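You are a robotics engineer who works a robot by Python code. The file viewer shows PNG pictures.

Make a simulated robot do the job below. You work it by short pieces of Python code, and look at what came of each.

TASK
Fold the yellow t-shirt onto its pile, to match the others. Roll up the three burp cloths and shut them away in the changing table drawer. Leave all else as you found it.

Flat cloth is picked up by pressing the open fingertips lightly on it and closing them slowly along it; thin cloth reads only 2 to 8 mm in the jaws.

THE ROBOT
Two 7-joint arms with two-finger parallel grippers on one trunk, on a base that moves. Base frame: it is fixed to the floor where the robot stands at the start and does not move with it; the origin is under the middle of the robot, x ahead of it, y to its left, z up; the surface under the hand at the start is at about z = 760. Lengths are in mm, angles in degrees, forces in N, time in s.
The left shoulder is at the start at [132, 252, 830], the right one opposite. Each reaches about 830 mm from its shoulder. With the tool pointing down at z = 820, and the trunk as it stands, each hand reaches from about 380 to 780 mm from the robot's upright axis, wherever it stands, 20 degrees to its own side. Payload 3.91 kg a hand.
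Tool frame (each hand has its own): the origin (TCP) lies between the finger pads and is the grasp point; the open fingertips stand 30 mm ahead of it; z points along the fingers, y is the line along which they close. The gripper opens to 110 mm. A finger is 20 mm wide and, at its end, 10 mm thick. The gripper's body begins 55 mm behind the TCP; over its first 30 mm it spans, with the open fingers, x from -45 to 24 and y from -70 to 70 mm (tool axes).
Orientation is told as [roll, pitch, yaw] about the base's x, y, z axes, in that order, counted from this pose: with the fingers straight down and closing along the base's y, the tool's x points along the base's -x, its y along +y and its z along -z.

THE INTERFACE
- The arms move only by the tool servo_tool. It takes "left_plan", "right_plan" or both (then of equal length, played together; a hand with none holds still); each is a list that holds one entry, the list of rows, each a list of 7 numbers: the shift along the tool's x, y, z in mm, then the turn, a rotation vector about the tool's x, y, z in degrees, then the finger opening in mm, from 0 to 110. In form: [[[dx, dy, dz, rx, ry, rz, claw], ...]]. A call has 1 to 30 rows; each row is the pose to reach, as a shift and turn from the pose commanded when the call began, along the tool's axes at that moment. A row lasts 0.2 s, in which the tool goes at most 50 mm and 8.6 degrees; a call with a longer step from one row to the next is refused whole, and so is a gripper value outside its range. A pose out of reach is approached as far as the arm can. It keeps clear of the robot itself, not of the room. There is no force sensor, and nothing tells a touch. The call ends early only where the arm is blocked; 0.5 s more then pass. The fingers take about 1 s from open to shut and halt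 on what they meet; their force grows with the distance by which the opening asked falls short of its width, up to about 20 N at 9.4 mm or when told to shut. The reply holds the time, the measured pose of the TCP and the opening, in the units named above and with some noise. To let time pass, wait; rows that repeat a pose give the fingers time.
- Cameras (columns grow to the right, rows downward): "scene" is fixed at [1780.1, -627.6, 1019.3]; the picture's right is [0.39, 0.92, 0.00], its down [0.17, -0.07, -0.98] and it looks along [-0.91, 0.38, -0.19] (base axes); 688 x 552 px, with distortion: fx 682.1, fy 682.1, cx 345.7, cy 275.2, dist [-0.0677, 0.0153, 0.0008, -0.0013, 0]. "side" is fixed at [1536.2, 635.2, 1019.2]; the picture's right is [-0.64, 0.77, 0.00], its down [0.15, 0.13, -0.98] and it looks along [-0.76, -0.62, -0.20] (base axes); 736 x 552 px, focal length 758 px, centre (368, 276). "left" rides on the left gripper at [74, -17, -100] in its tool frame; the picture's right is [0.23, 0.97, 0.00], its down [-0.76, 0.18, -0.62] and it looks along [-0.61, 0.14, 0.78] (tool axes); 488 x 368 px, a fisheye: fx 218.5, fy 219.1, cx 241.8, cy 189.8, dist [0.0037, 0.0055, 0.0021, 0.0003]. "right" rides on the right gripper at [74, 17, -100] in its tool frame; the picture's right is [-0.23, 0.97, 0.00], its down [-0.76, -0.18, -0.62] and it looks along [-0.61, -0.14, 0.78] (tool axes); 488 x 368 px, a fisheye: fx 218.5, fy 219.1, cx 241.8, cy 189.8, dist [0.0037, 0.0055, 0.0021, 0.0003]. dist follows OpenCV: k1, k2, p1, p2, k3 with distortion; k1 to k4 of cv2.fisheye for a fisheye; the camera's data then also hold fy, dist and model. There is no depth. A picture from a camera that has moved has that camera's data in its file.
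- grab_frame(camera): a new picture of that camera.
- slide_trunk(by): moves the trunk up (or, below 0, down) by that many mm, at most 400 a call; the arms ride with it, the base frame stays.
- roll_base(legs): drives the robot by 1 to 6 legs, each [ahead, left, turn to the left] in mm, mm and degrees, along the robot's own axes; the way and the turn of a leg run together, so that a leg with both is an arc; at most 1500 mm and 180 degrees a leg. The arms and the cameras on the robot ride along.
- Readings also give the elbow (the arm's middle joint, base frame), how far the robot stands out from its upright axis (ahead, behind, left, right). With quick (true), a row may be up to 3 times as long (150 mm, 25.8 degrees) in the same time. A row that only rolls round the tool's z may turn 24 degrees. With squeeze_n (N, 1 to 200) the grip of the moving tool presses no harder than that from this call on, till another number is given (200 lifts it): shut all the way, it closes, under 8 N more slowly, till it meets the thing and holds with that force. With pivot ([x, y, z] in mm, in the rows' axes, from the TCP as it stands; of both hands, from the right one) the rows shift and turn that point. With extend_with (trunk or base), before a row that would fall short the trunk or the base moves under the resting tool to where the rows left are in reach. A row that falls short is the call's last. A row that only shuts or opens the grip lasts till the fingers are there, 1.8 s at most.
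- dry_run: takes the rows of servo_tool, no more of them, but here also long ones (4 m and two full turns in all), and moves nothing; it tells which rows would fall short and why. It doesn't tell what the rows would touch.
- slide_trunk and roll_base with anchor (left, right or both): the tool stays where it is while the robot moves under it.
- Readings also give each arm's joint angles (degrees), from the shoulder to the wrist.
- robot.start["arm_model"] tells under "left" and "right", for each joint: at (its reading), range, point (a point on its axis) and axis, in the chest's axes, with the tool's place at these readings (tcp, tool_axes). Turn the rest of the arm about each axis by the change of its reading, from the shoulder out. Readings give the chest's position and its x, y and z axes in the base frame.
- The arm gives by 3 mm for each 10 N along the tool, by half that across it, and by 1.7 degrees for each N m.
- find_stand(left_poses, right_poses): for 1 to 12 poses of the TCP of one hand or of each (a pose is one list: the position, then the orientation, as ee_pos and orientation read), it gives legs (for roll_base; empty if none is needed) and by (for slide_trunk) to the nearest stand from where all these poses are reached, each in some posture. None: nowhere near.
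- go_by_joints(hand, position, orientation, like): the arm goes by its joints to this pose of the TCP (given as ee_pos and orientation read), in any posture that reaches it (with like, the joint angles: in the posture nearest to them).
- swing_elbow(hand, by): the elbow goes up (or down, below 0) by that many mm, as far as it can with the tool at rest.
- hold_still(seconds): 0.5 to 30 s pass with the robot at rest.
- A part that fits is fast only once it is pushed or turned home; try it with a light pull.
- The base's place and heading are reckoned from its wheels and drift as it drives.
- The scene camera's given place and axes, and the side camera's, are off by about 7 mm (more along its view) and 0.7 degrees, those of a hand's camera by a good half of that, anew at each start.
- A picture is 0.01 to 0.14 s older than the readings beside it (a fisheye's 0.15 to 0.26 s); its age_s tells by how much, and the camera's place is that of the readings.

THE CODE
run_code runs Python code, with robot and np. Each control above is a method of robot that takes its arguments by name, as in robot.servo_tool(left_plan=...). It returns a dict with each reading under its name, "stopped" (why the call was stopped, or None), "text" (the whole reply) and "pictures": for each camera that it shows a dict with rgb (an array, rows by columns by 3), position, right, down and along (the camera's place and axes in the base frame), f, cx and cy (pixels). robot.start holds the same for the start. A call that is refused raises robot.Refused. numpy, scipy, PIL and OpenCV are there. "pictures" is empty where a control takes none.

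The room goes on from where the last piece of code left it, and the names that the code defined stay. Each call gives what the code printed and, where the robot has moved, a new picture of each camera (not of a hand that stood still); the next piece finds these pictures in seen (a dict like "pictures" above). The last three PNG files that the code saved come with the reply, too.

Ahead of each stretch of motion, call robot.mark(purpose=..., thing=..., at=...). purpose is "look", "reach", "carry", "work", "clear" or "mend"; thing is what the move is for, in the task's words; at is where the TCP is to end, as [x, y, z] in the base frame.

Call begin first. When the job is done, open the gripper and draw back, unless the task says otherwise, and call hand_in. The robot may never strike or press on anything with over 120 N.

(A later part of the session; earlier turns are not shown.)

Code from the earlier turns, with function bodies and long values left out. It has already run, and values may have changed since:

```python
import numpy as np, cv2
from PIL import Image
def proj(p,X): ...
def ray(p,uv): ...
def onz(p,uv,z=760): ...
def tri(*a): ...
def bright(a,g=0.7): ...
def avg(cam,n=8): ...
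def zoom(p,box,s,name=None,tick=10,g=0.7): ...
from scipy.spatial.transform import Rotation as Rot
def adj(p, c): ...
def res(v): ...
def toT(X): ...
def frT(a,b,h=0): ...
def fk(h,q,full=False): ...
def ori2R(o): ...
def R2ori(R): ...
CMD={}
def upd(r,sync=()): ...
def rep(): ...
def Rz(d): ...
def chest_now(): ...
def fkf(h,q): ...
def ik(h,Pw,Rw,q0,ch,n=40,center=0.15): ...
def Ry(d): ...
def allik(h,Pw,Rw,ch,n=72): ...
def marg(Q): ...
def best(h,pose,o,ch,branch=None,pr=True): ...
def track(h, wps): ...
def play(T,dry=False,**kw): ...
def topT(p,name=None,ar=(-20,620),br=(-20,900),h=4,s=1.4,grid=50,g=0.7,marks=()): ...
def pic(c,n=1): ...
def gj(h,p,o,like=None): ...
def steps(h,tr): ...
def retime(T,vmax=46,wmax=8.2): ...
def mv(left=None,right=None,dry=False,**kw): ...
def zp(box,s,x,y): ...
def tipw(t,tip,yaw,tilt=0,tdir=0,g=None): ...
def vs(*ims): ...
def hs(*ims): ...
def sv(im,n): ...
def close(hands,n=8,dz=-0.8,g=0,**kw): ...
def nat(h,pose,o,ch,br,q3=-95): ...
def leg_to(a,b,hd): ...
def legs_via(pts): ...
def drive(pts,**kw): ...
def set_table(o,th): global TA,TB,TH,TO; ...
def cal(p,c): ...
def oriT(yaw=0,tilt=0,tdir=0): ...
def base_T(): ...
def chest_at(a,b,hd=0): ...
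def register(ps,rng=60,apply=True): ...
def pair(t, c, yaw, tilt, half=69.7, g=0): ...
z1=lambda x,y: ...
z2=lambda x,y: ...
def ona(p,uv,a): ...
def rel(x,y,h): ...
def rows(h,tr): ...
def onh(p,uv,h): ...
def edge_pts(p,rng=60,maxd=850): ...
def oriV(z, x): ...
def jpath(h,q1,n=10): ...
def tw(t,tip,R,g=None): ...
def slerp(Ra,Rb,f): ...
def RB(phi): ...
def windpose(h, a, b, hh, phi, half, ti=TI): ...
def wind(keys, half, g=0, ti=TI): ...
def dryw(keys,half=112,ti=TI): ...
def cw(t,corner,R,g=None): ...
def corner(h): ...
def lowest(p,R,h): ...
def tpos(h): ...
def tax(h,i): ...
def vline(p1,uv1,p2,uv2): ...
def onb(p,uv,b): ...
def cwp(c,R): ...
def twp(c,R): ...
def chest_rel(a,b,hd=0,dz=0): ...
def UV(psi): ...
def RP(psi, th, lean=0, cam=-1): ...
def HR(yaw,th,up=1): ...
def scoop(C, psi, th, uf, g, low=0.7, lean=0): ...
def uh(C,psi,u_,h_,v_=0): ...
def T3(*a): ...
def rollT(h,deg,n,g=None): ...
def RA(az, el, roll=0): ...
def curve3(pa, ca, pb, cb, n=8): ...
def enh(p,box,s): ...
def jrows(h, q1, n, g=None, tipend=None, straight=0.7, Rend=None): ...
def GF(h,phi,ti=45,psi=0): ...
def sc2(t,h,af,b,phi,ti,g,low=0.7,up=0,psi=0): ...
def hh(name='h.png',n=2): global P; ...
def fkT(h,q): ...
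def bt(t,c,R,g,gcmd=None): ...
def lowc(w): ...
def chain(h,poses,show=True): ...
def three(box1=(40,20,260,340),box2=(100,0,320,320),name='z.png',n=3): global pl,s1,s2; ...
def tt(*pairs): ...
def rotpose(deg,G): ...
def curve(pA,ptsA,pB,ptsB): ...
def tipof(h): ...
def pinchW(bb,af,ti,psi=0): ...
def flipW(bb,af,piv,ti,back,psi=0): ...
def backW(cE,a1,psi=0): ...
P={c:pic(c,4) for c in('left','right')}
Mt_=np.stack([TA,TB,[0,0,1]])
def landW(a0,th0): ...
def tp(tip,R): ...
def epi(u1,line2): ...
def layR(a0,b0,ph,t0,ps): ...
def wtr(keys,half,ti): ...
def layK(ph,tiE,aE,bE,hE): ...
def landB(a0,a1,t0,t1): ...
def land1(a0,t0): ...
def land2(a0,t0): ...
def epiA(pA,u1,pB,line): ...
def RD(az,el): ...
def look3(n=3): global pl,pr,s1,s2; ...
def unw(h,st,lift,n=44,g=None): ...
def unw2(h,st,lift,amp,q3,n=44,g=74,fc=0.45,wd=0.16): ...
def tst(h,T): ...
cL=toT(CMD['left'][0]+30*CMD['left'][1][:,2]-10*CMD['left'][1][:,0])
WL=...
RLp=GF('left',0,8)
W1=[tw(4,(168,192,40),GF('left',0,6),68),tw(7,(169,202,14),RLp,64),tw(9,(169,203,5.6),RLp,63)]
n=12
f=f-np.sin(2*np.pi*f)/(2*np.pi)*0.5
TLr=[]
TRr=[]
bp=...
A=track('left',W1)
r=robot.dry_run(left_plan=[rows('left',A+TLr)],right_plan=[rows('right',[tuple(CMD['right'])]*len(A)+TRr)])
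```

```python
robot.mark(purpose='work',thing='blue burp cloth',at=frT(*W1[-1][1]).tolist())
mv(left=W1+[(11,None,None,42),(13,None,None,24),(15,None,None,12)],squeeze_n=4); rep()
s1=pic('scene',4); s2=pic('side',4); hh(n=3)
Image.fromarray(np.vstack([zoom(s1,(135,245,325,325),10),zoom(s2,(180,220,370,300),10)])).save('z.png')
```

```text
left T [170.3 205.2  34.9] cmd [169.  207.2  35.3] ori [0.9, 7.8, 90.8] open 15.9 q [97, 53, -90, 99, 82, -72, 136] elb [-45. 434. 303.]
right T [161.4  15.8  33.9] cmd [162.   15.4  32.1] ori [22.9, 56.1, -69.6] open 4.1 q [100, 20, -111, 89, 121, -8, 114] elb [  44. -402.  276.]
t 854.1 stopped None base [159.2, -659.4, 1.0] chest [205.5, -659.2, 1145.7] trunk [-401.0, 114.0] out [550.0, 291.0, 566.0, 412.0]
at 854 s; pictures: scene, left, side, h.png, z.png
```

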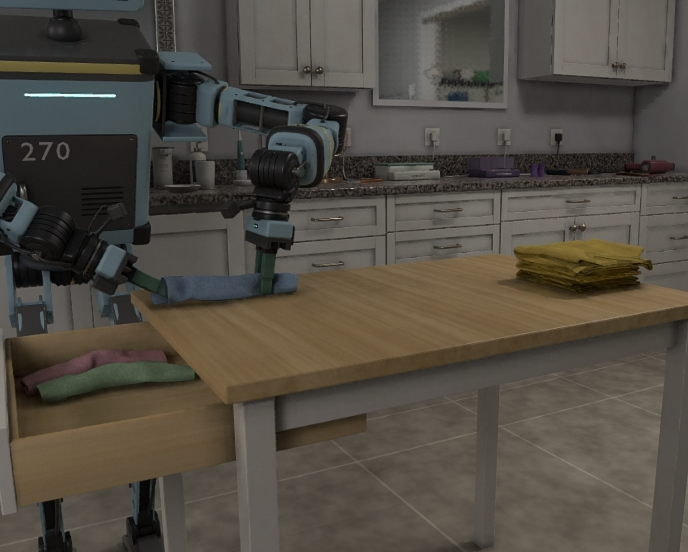

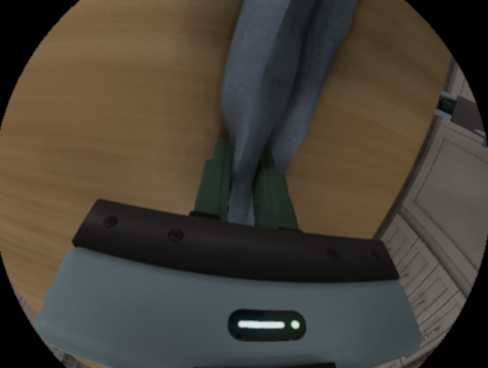

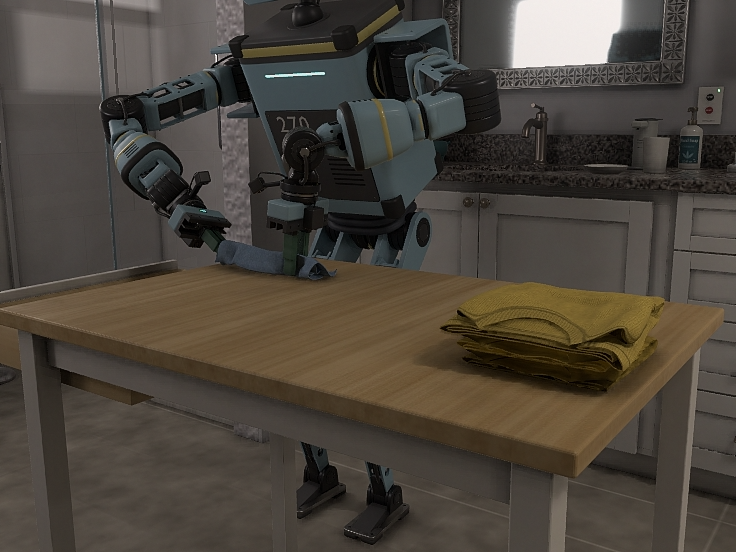

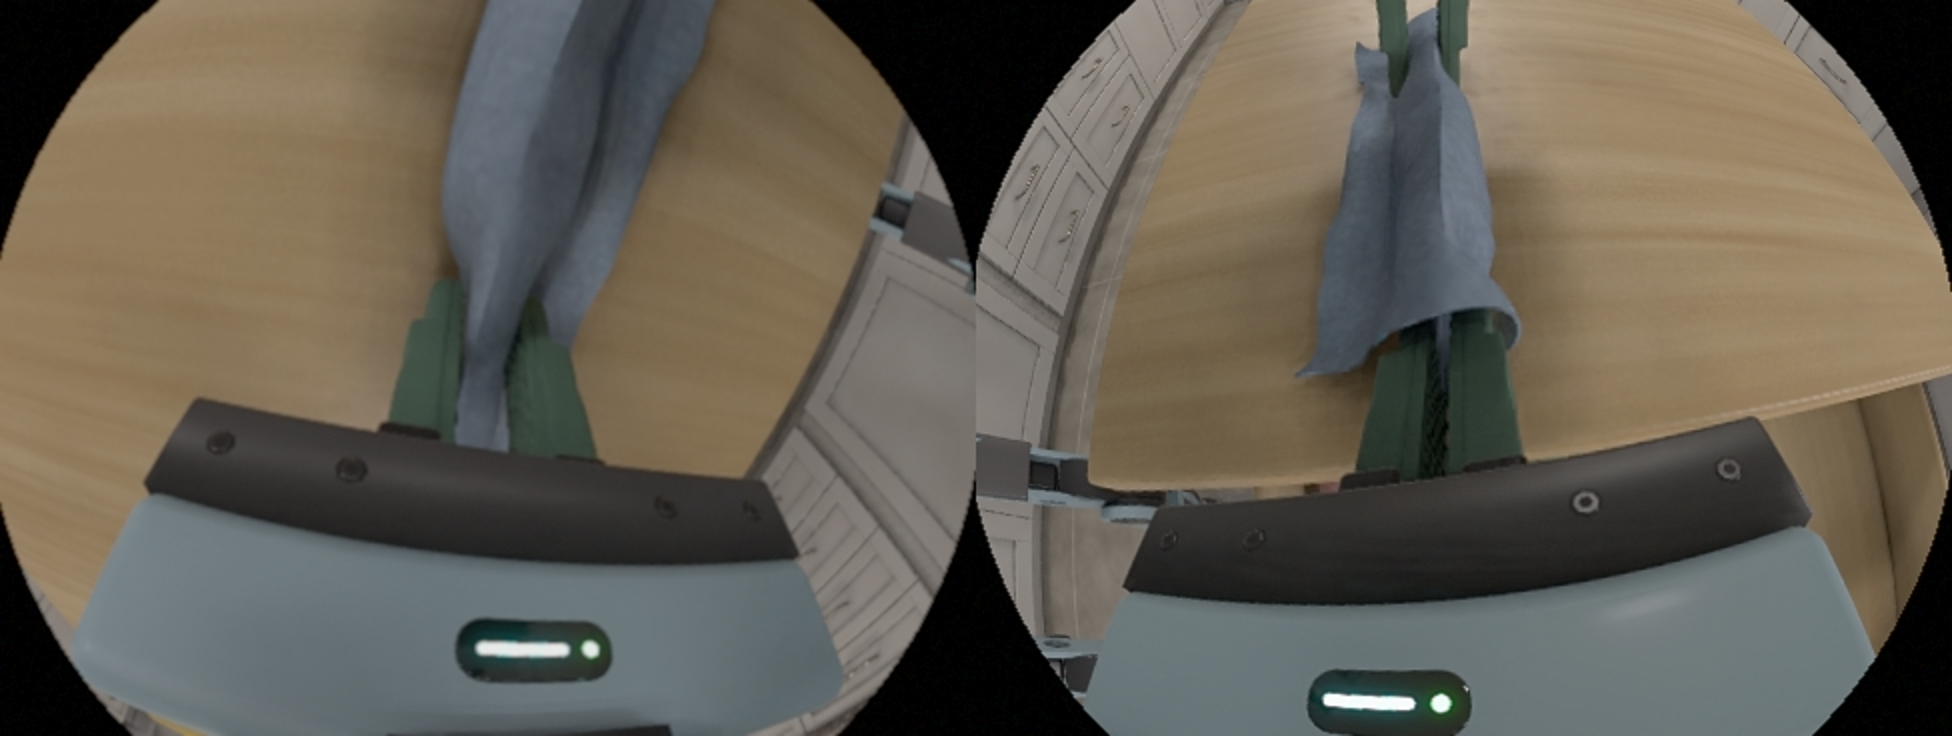

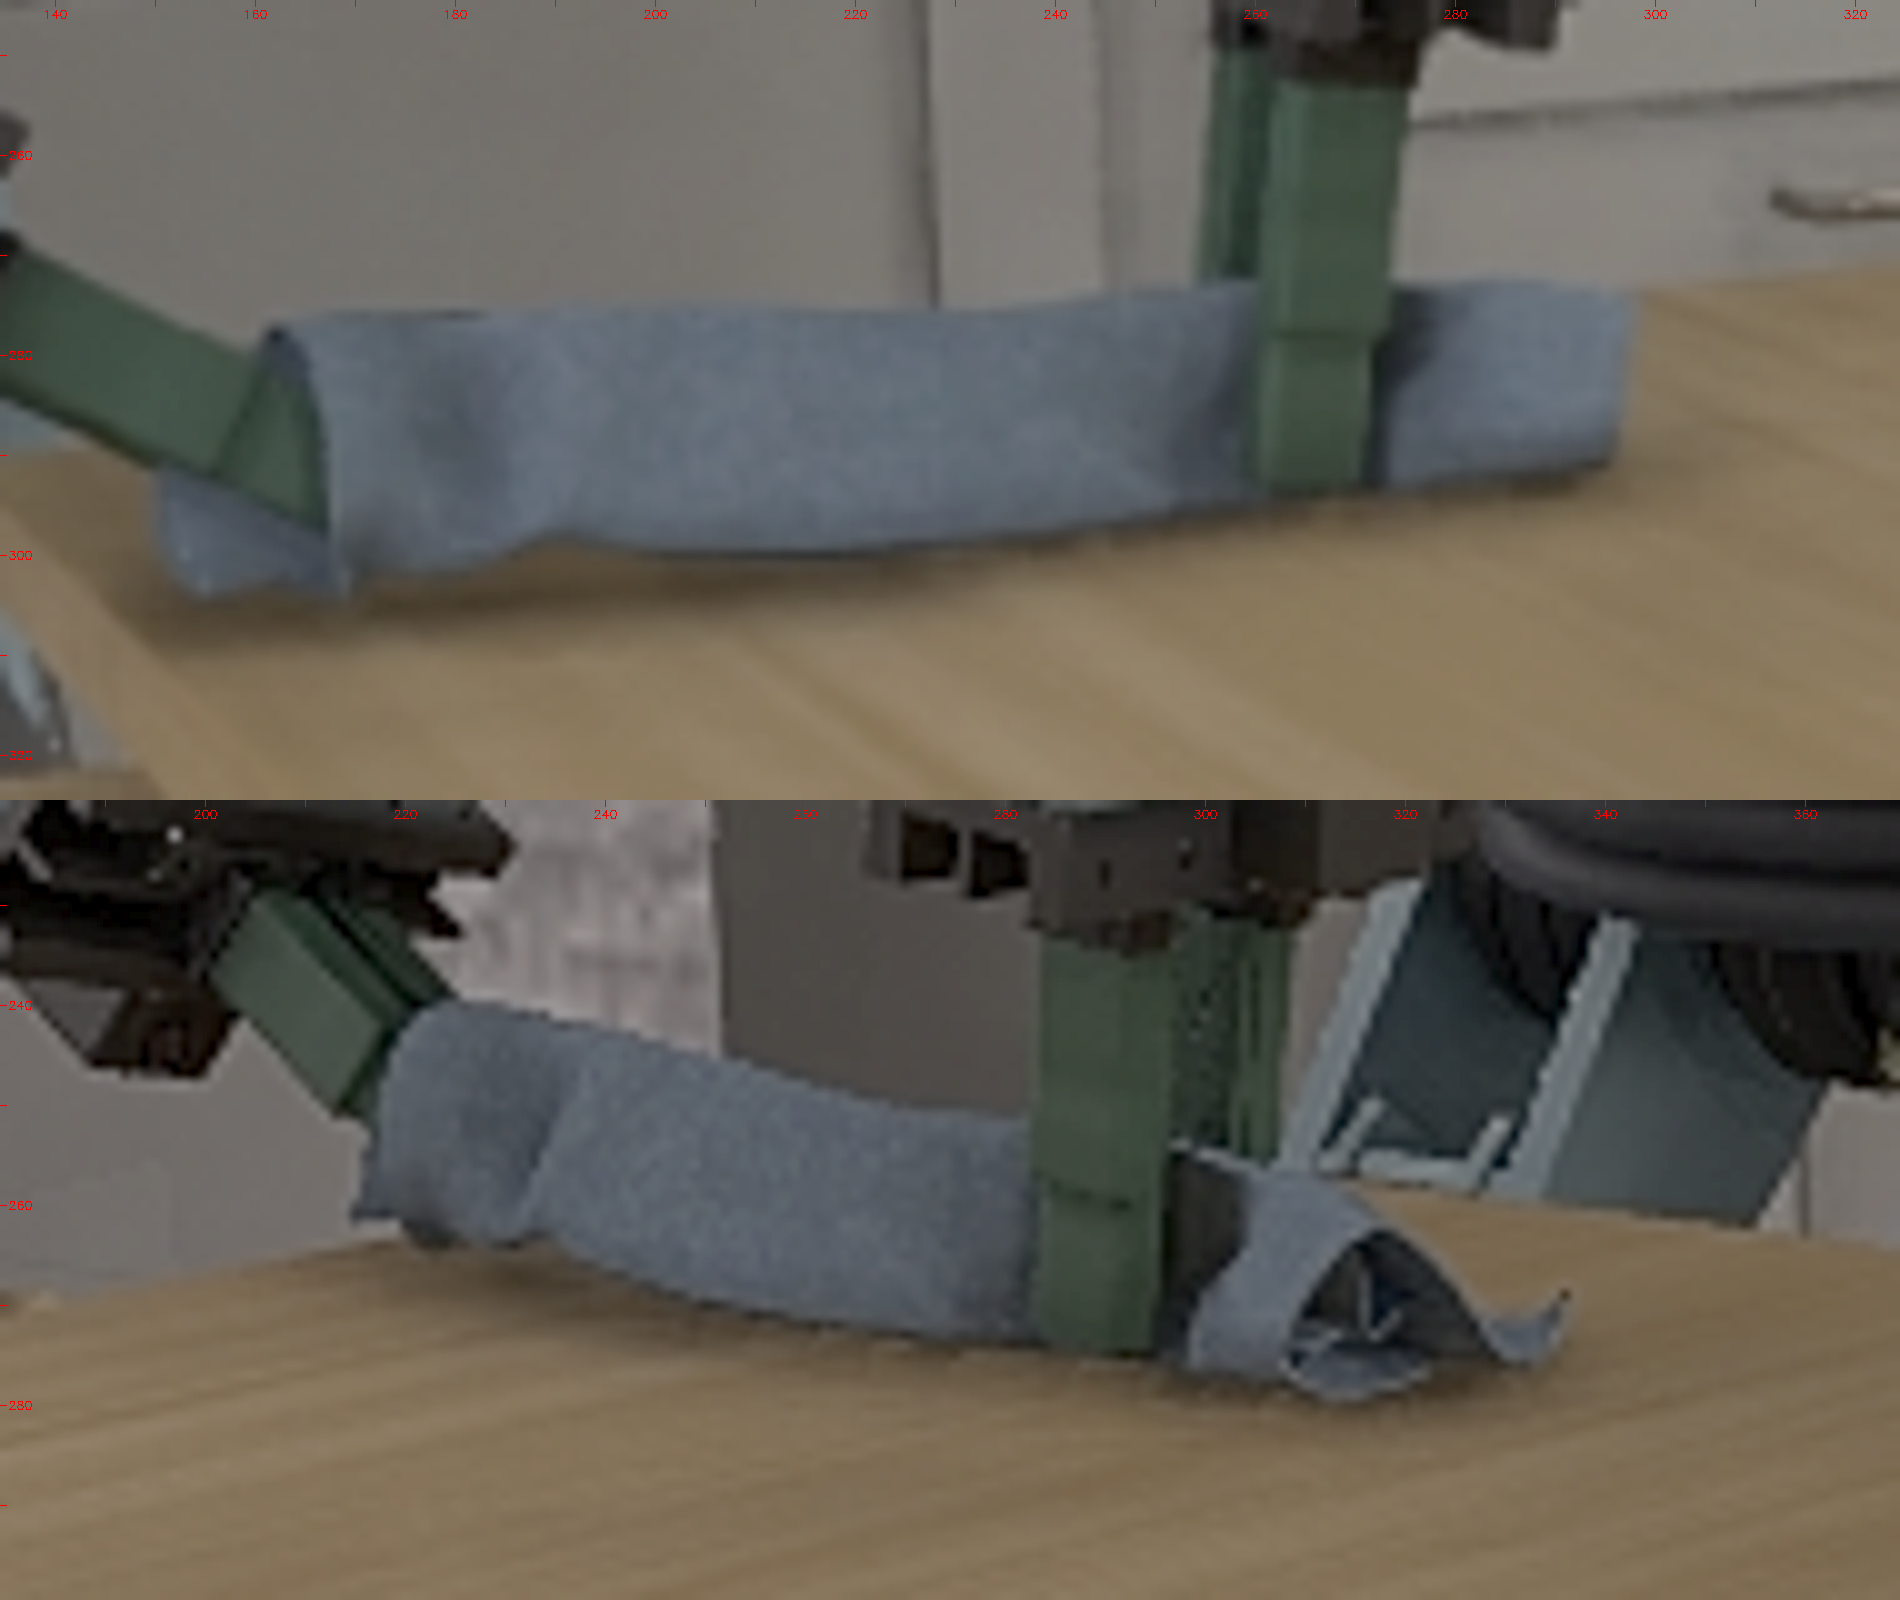

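```python
TLr=[];TRr=[]
for x in f:
    R=GF('left',52*x,8+8*x); ax=frT(169-1*x,203-1.5*x,20.6+8.5*np.sin(np.pi*x*0.75)); TLr.append((ax+15*R[:,2]-30*R[:,2],R,12))
    p,R=windpose('right',165+1*x,142,18+6*np.sin(np.pi*x*0.7),348+78*x,106.5,58); TRr.append((frT(*p),R,0))
T={'left':TLr,'right':TRr}; r=play(dict(T),dry=True); print(lowest(*TLr[-1][:2],'left'))
if 'every' in r['text']:
    robot.mark(purpose='work',thing='blue burp cloth',at=TLr[-1][0].tolist())
    play(retime(T)); rep()
    s1=pic('scene',4); s2=pic('side',4); hh(n=3)
    Image.fromarray(np.vstack([zoom(s1,(135,245,325,325),10),zoom(s2,(180,220,370,300),10)])).save('z.png')
```

```text
left rows 12 max step 2.4 mm 6.5 deg
right rows 12 max step 2.4 mm 9.6 deg
every row is in reach
(array([162., 207.,   7.]), (-10, -12, 30))
left T [178.9 203.4  34.8] cmd [179.4 205.6  35.5] ori [53.7, 9.3, 103.6] open 13.5 q [95, 21, -90, 31, 113, -116, 110] elb [ 39. 278. 260.]
right T [178.6  16.5  28.7] cmd [179.1  15.4  28.7] ori [-76.7, 20.5, -144.5] open 4.1 q [84, -3, -80, 26, 144, -83, 136] elb [  21. -267.  205.]
t 857.2 stopped None base [159.2, -659.4, 1.0] chest [205.0, -658.3, 1146.4] trunk [-401.0, 114.0] out [701.0, 291.0, 414.0, 310.0]
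at 857 s; pictures: scene, right, left, side, h.png, z.png
```

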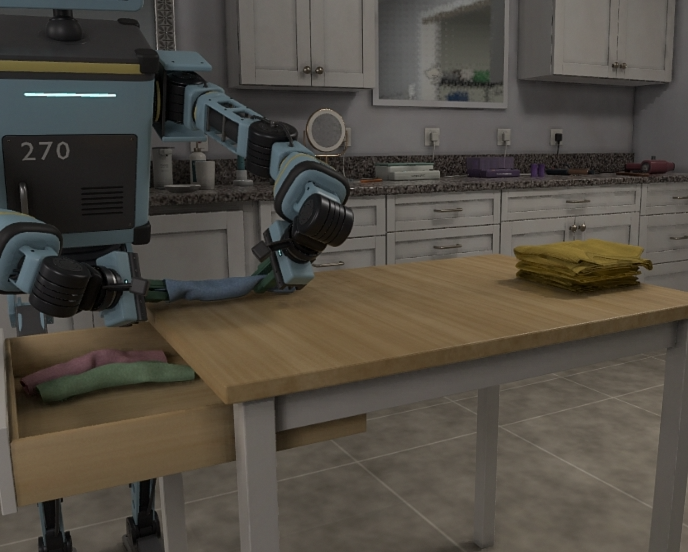

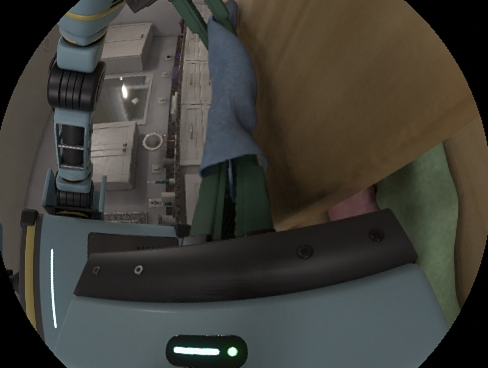

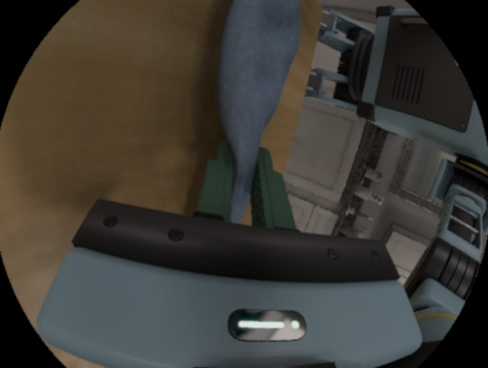

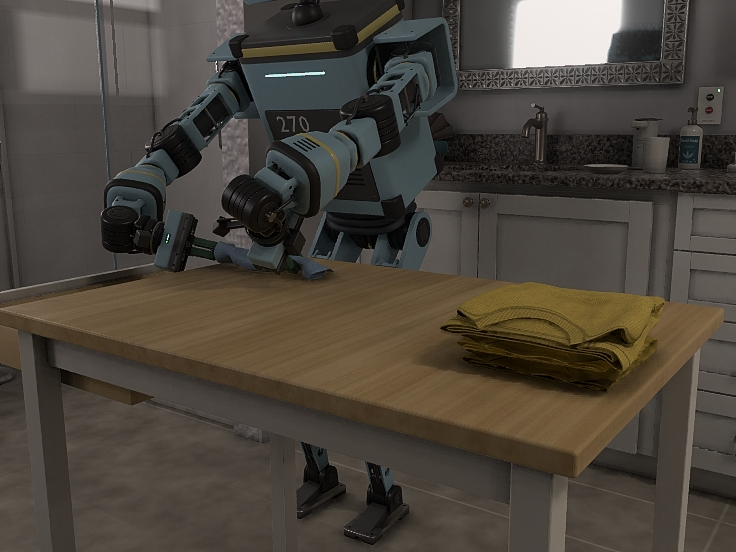

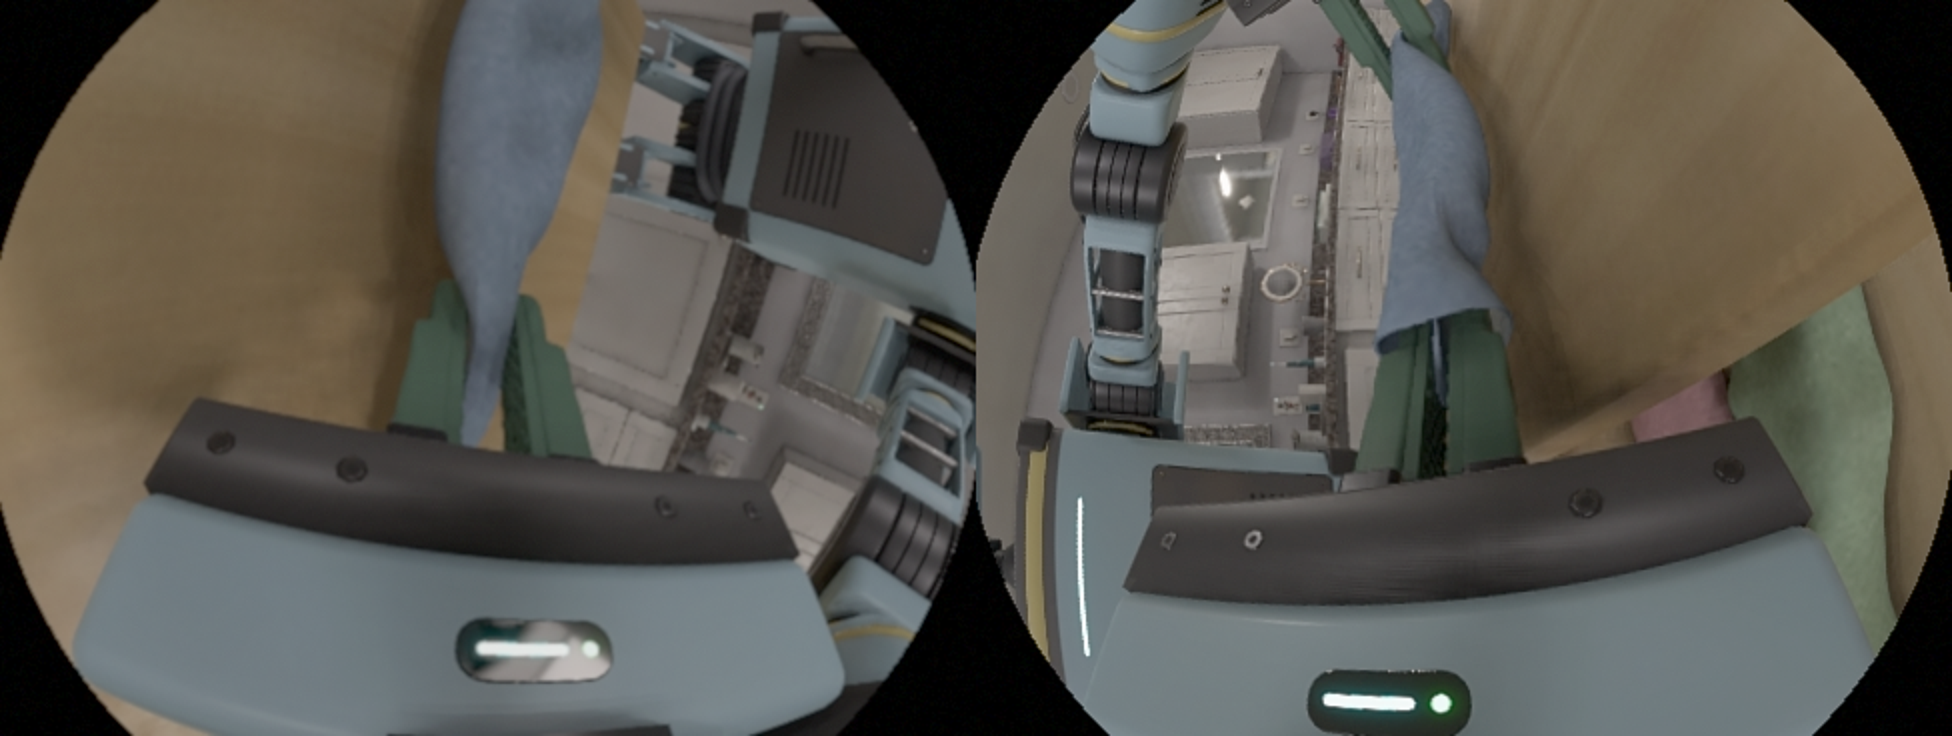

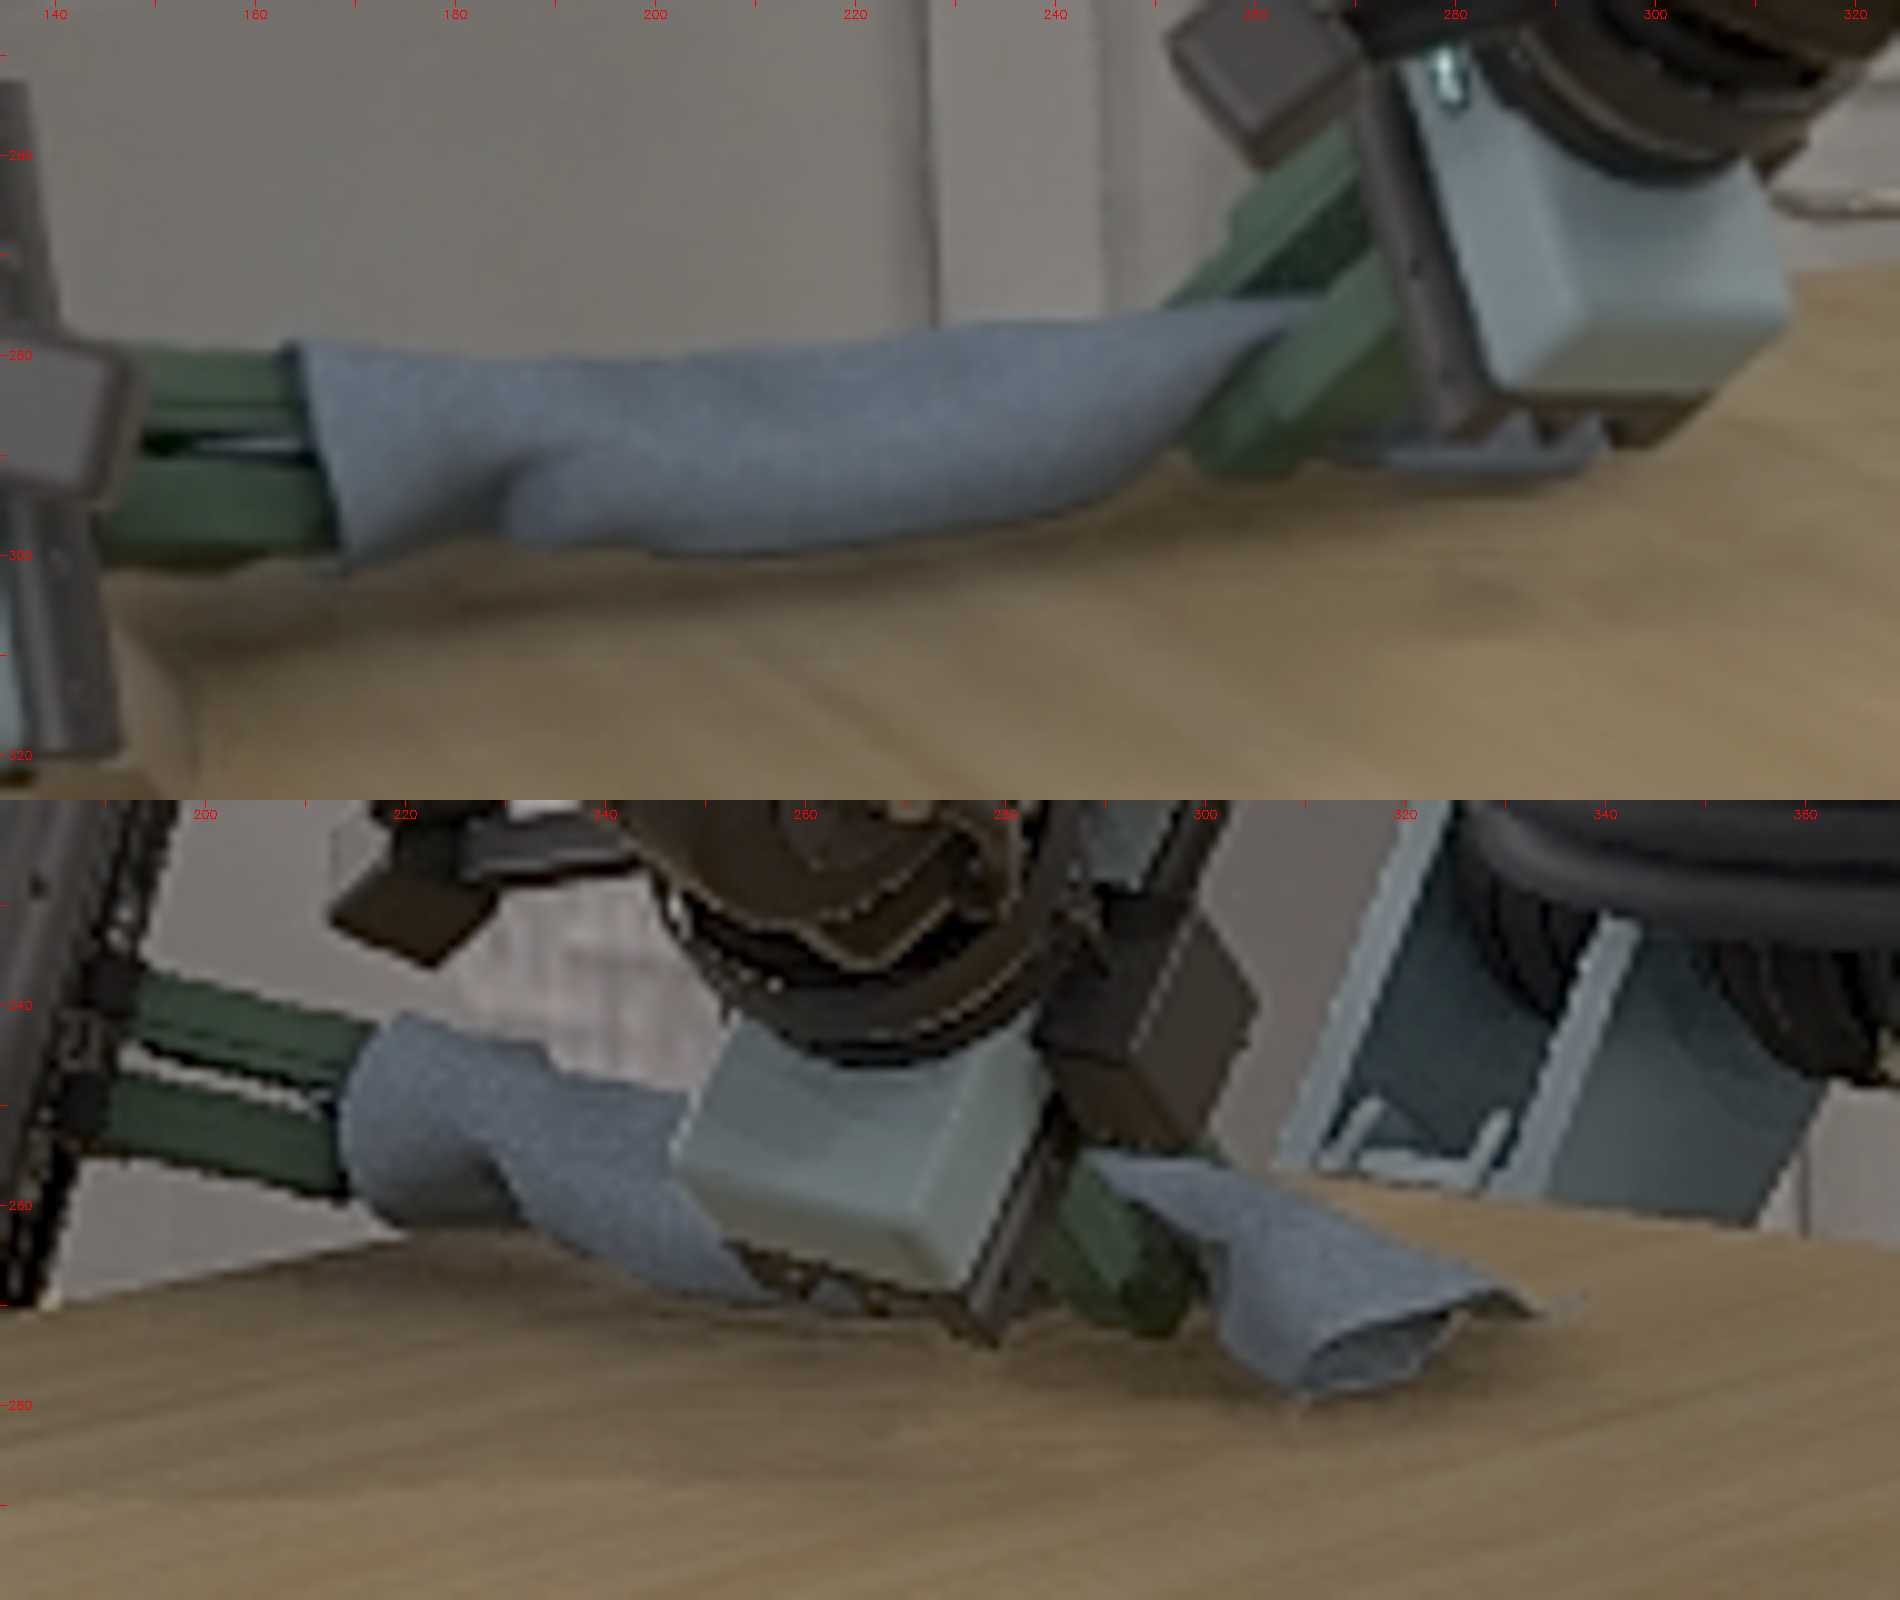

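```python
R0=CMD['left'][1]; t0=np.array(tipof('left')); z_=Mt_@R0[:,2]; up_=np.array([-np.cos(np.radians(52)),0,np.sin(np.radians(52))])
WL=[tw(2,tuple(t0+up_*5),GF('left',51,16),25),tw(4,tuple(t0+up_*4-z_*15),GF('left',46.5,15),27),tw(6,tuple(t0+up_*3-z_*32),GF('left',41,13),29),tw(8,tuple(t0+up_*5-z_*50),GF('left',33,11),34),
    tw(12,(184,180,74),GF('left',13,6),62),tw(15,(166,154,62),GF('left',1,3),78)]
r=mv(left=WL,dry=True); print(min(lowest(p,R,'left')[0][2] for p,R,g in track('left',WL)))
if 'every' in r['text']:
    robot.mark(purpose='reach',thing='blue burp cloth',at=frT(*WL[-1][1]).tolist())
    mv(left=WL,squeeze_n=200); rep()
    s1=pic('scene',4); s2=pic('side',4); hh(n=3)
    Image.fromarray(np.vstack([zoom(s1,(135,245,325,325),10),zoom(s2,(180,220,370,300),10)])).save('z.png')
    topT(P['left'],'t.png',ar=(60,260),br=(20,300),s=4,h=12,grid=25)
```

```text
left rows 27 max step 14.2 mm 8.0 deg
left hand would fall short: row 10, 11, 12, 13, 14, 15, 16, 17, 18, 19, 20, 21, 22, 23, 24 (row 10: joint 5, 7 at its end (1 is at the shoulder); short by 1.0 mm and 4.0 degrees; another posture of the arm reaches the last pose; with extend_with the robot looks for a place from which the rows are in reach)
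-7.0
at 857 s; pictures: scene, side
```

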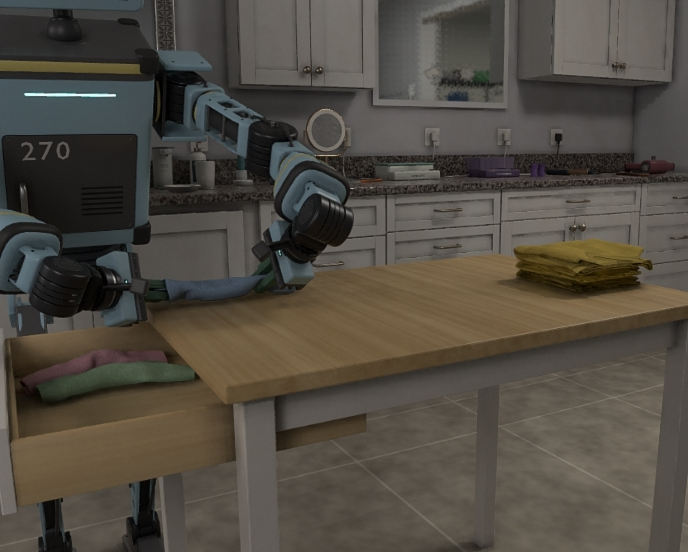

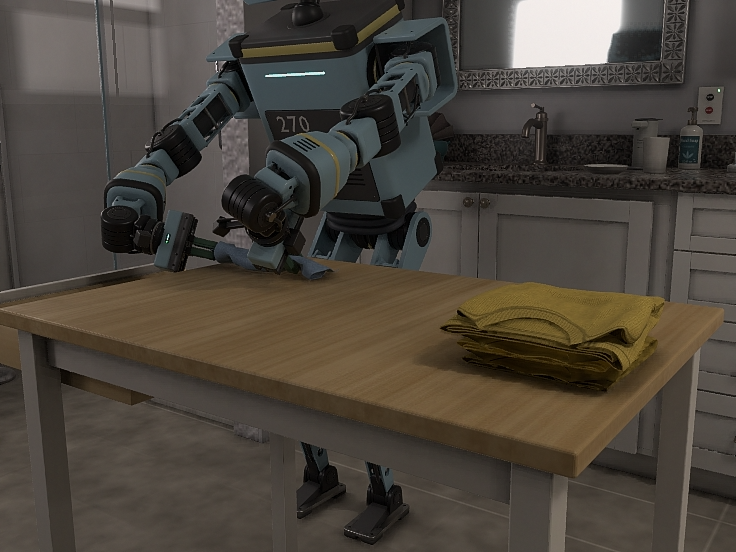

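```python
R0=np.diag([-1.,1,-1])
print(np.degrees(Rot.from_matrix(CMD['left'][1].T@GF('left',52,16)).magnitude()))
WL=[tw(2,tuple(t0+up_*5),GF('left',51,16),25),tw(4,tuple(t0+up_*4-z_*15),GF('left',46.5,15),27),tw(6,tuple(t0+up_*3-z_*32),GF('left',41,13),29),tw(8,tuple(t0+up_*5-z_*50),GF('left',33,11),34),
    tw(12,(184,180,74),GF('left',13,6),62),tw(15,(166,154,62),GF('left',1,3),78)]
r=mv(left=WL,dry=True); lo=min(lowest(p,R,'left')[0][2] for p,R,g in track('left',WL)); print(lo)
if 'every' in r['text'] and lo>5:
    robot.mark(purpose='reach',thing='blue burp cloth',at=frT(*WL[-1][1]).tolist())
    mv(left=WL,squeeze_n=200); rep()
    s1=pic('scene',4); s2=pic('side',4); hh(n=3)
    Image.fromarray(np.vstack([zoom(s1,(135,245,325,325),10),zoom(s2,(180,220,370,300),10)])).save('z.png')
    topT(P['left'],'t.png',ar=(60,260),br=(20,300),s=4,h=12,grid=25)
```

```text
2.0889502034850046e-15
left rows 15 max step 15.4 mm 5.4 deg
every row is in reach
8.0
left T [167.3 154.4  91.3] cmd [166.5 155.6  92. ] ori [1.9, 2.5, 91.2] open 78.4 q [109, 46, -96, 103, 85, -78, 148] elb [ -9. 404. 339.]
right T [178.7  16.8  28.7] cmd [179.1  15.4  28.7] ori [-76.6, 20.4, -144.4] open 4.1 q [84, -4, -76, 26, 140, -83, 137] elb [  20. -267.  202.]
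t 860.7 stopped None base [159.1, -659.4, 1.0] chest [205.0, -658.1, 1146.5] trunk [-401.0, 114.0] out [651.0, 291.0, 539.0, 310.0]
at 861 s; pictures: scene, left, side, h.png, z.png, t.png
```

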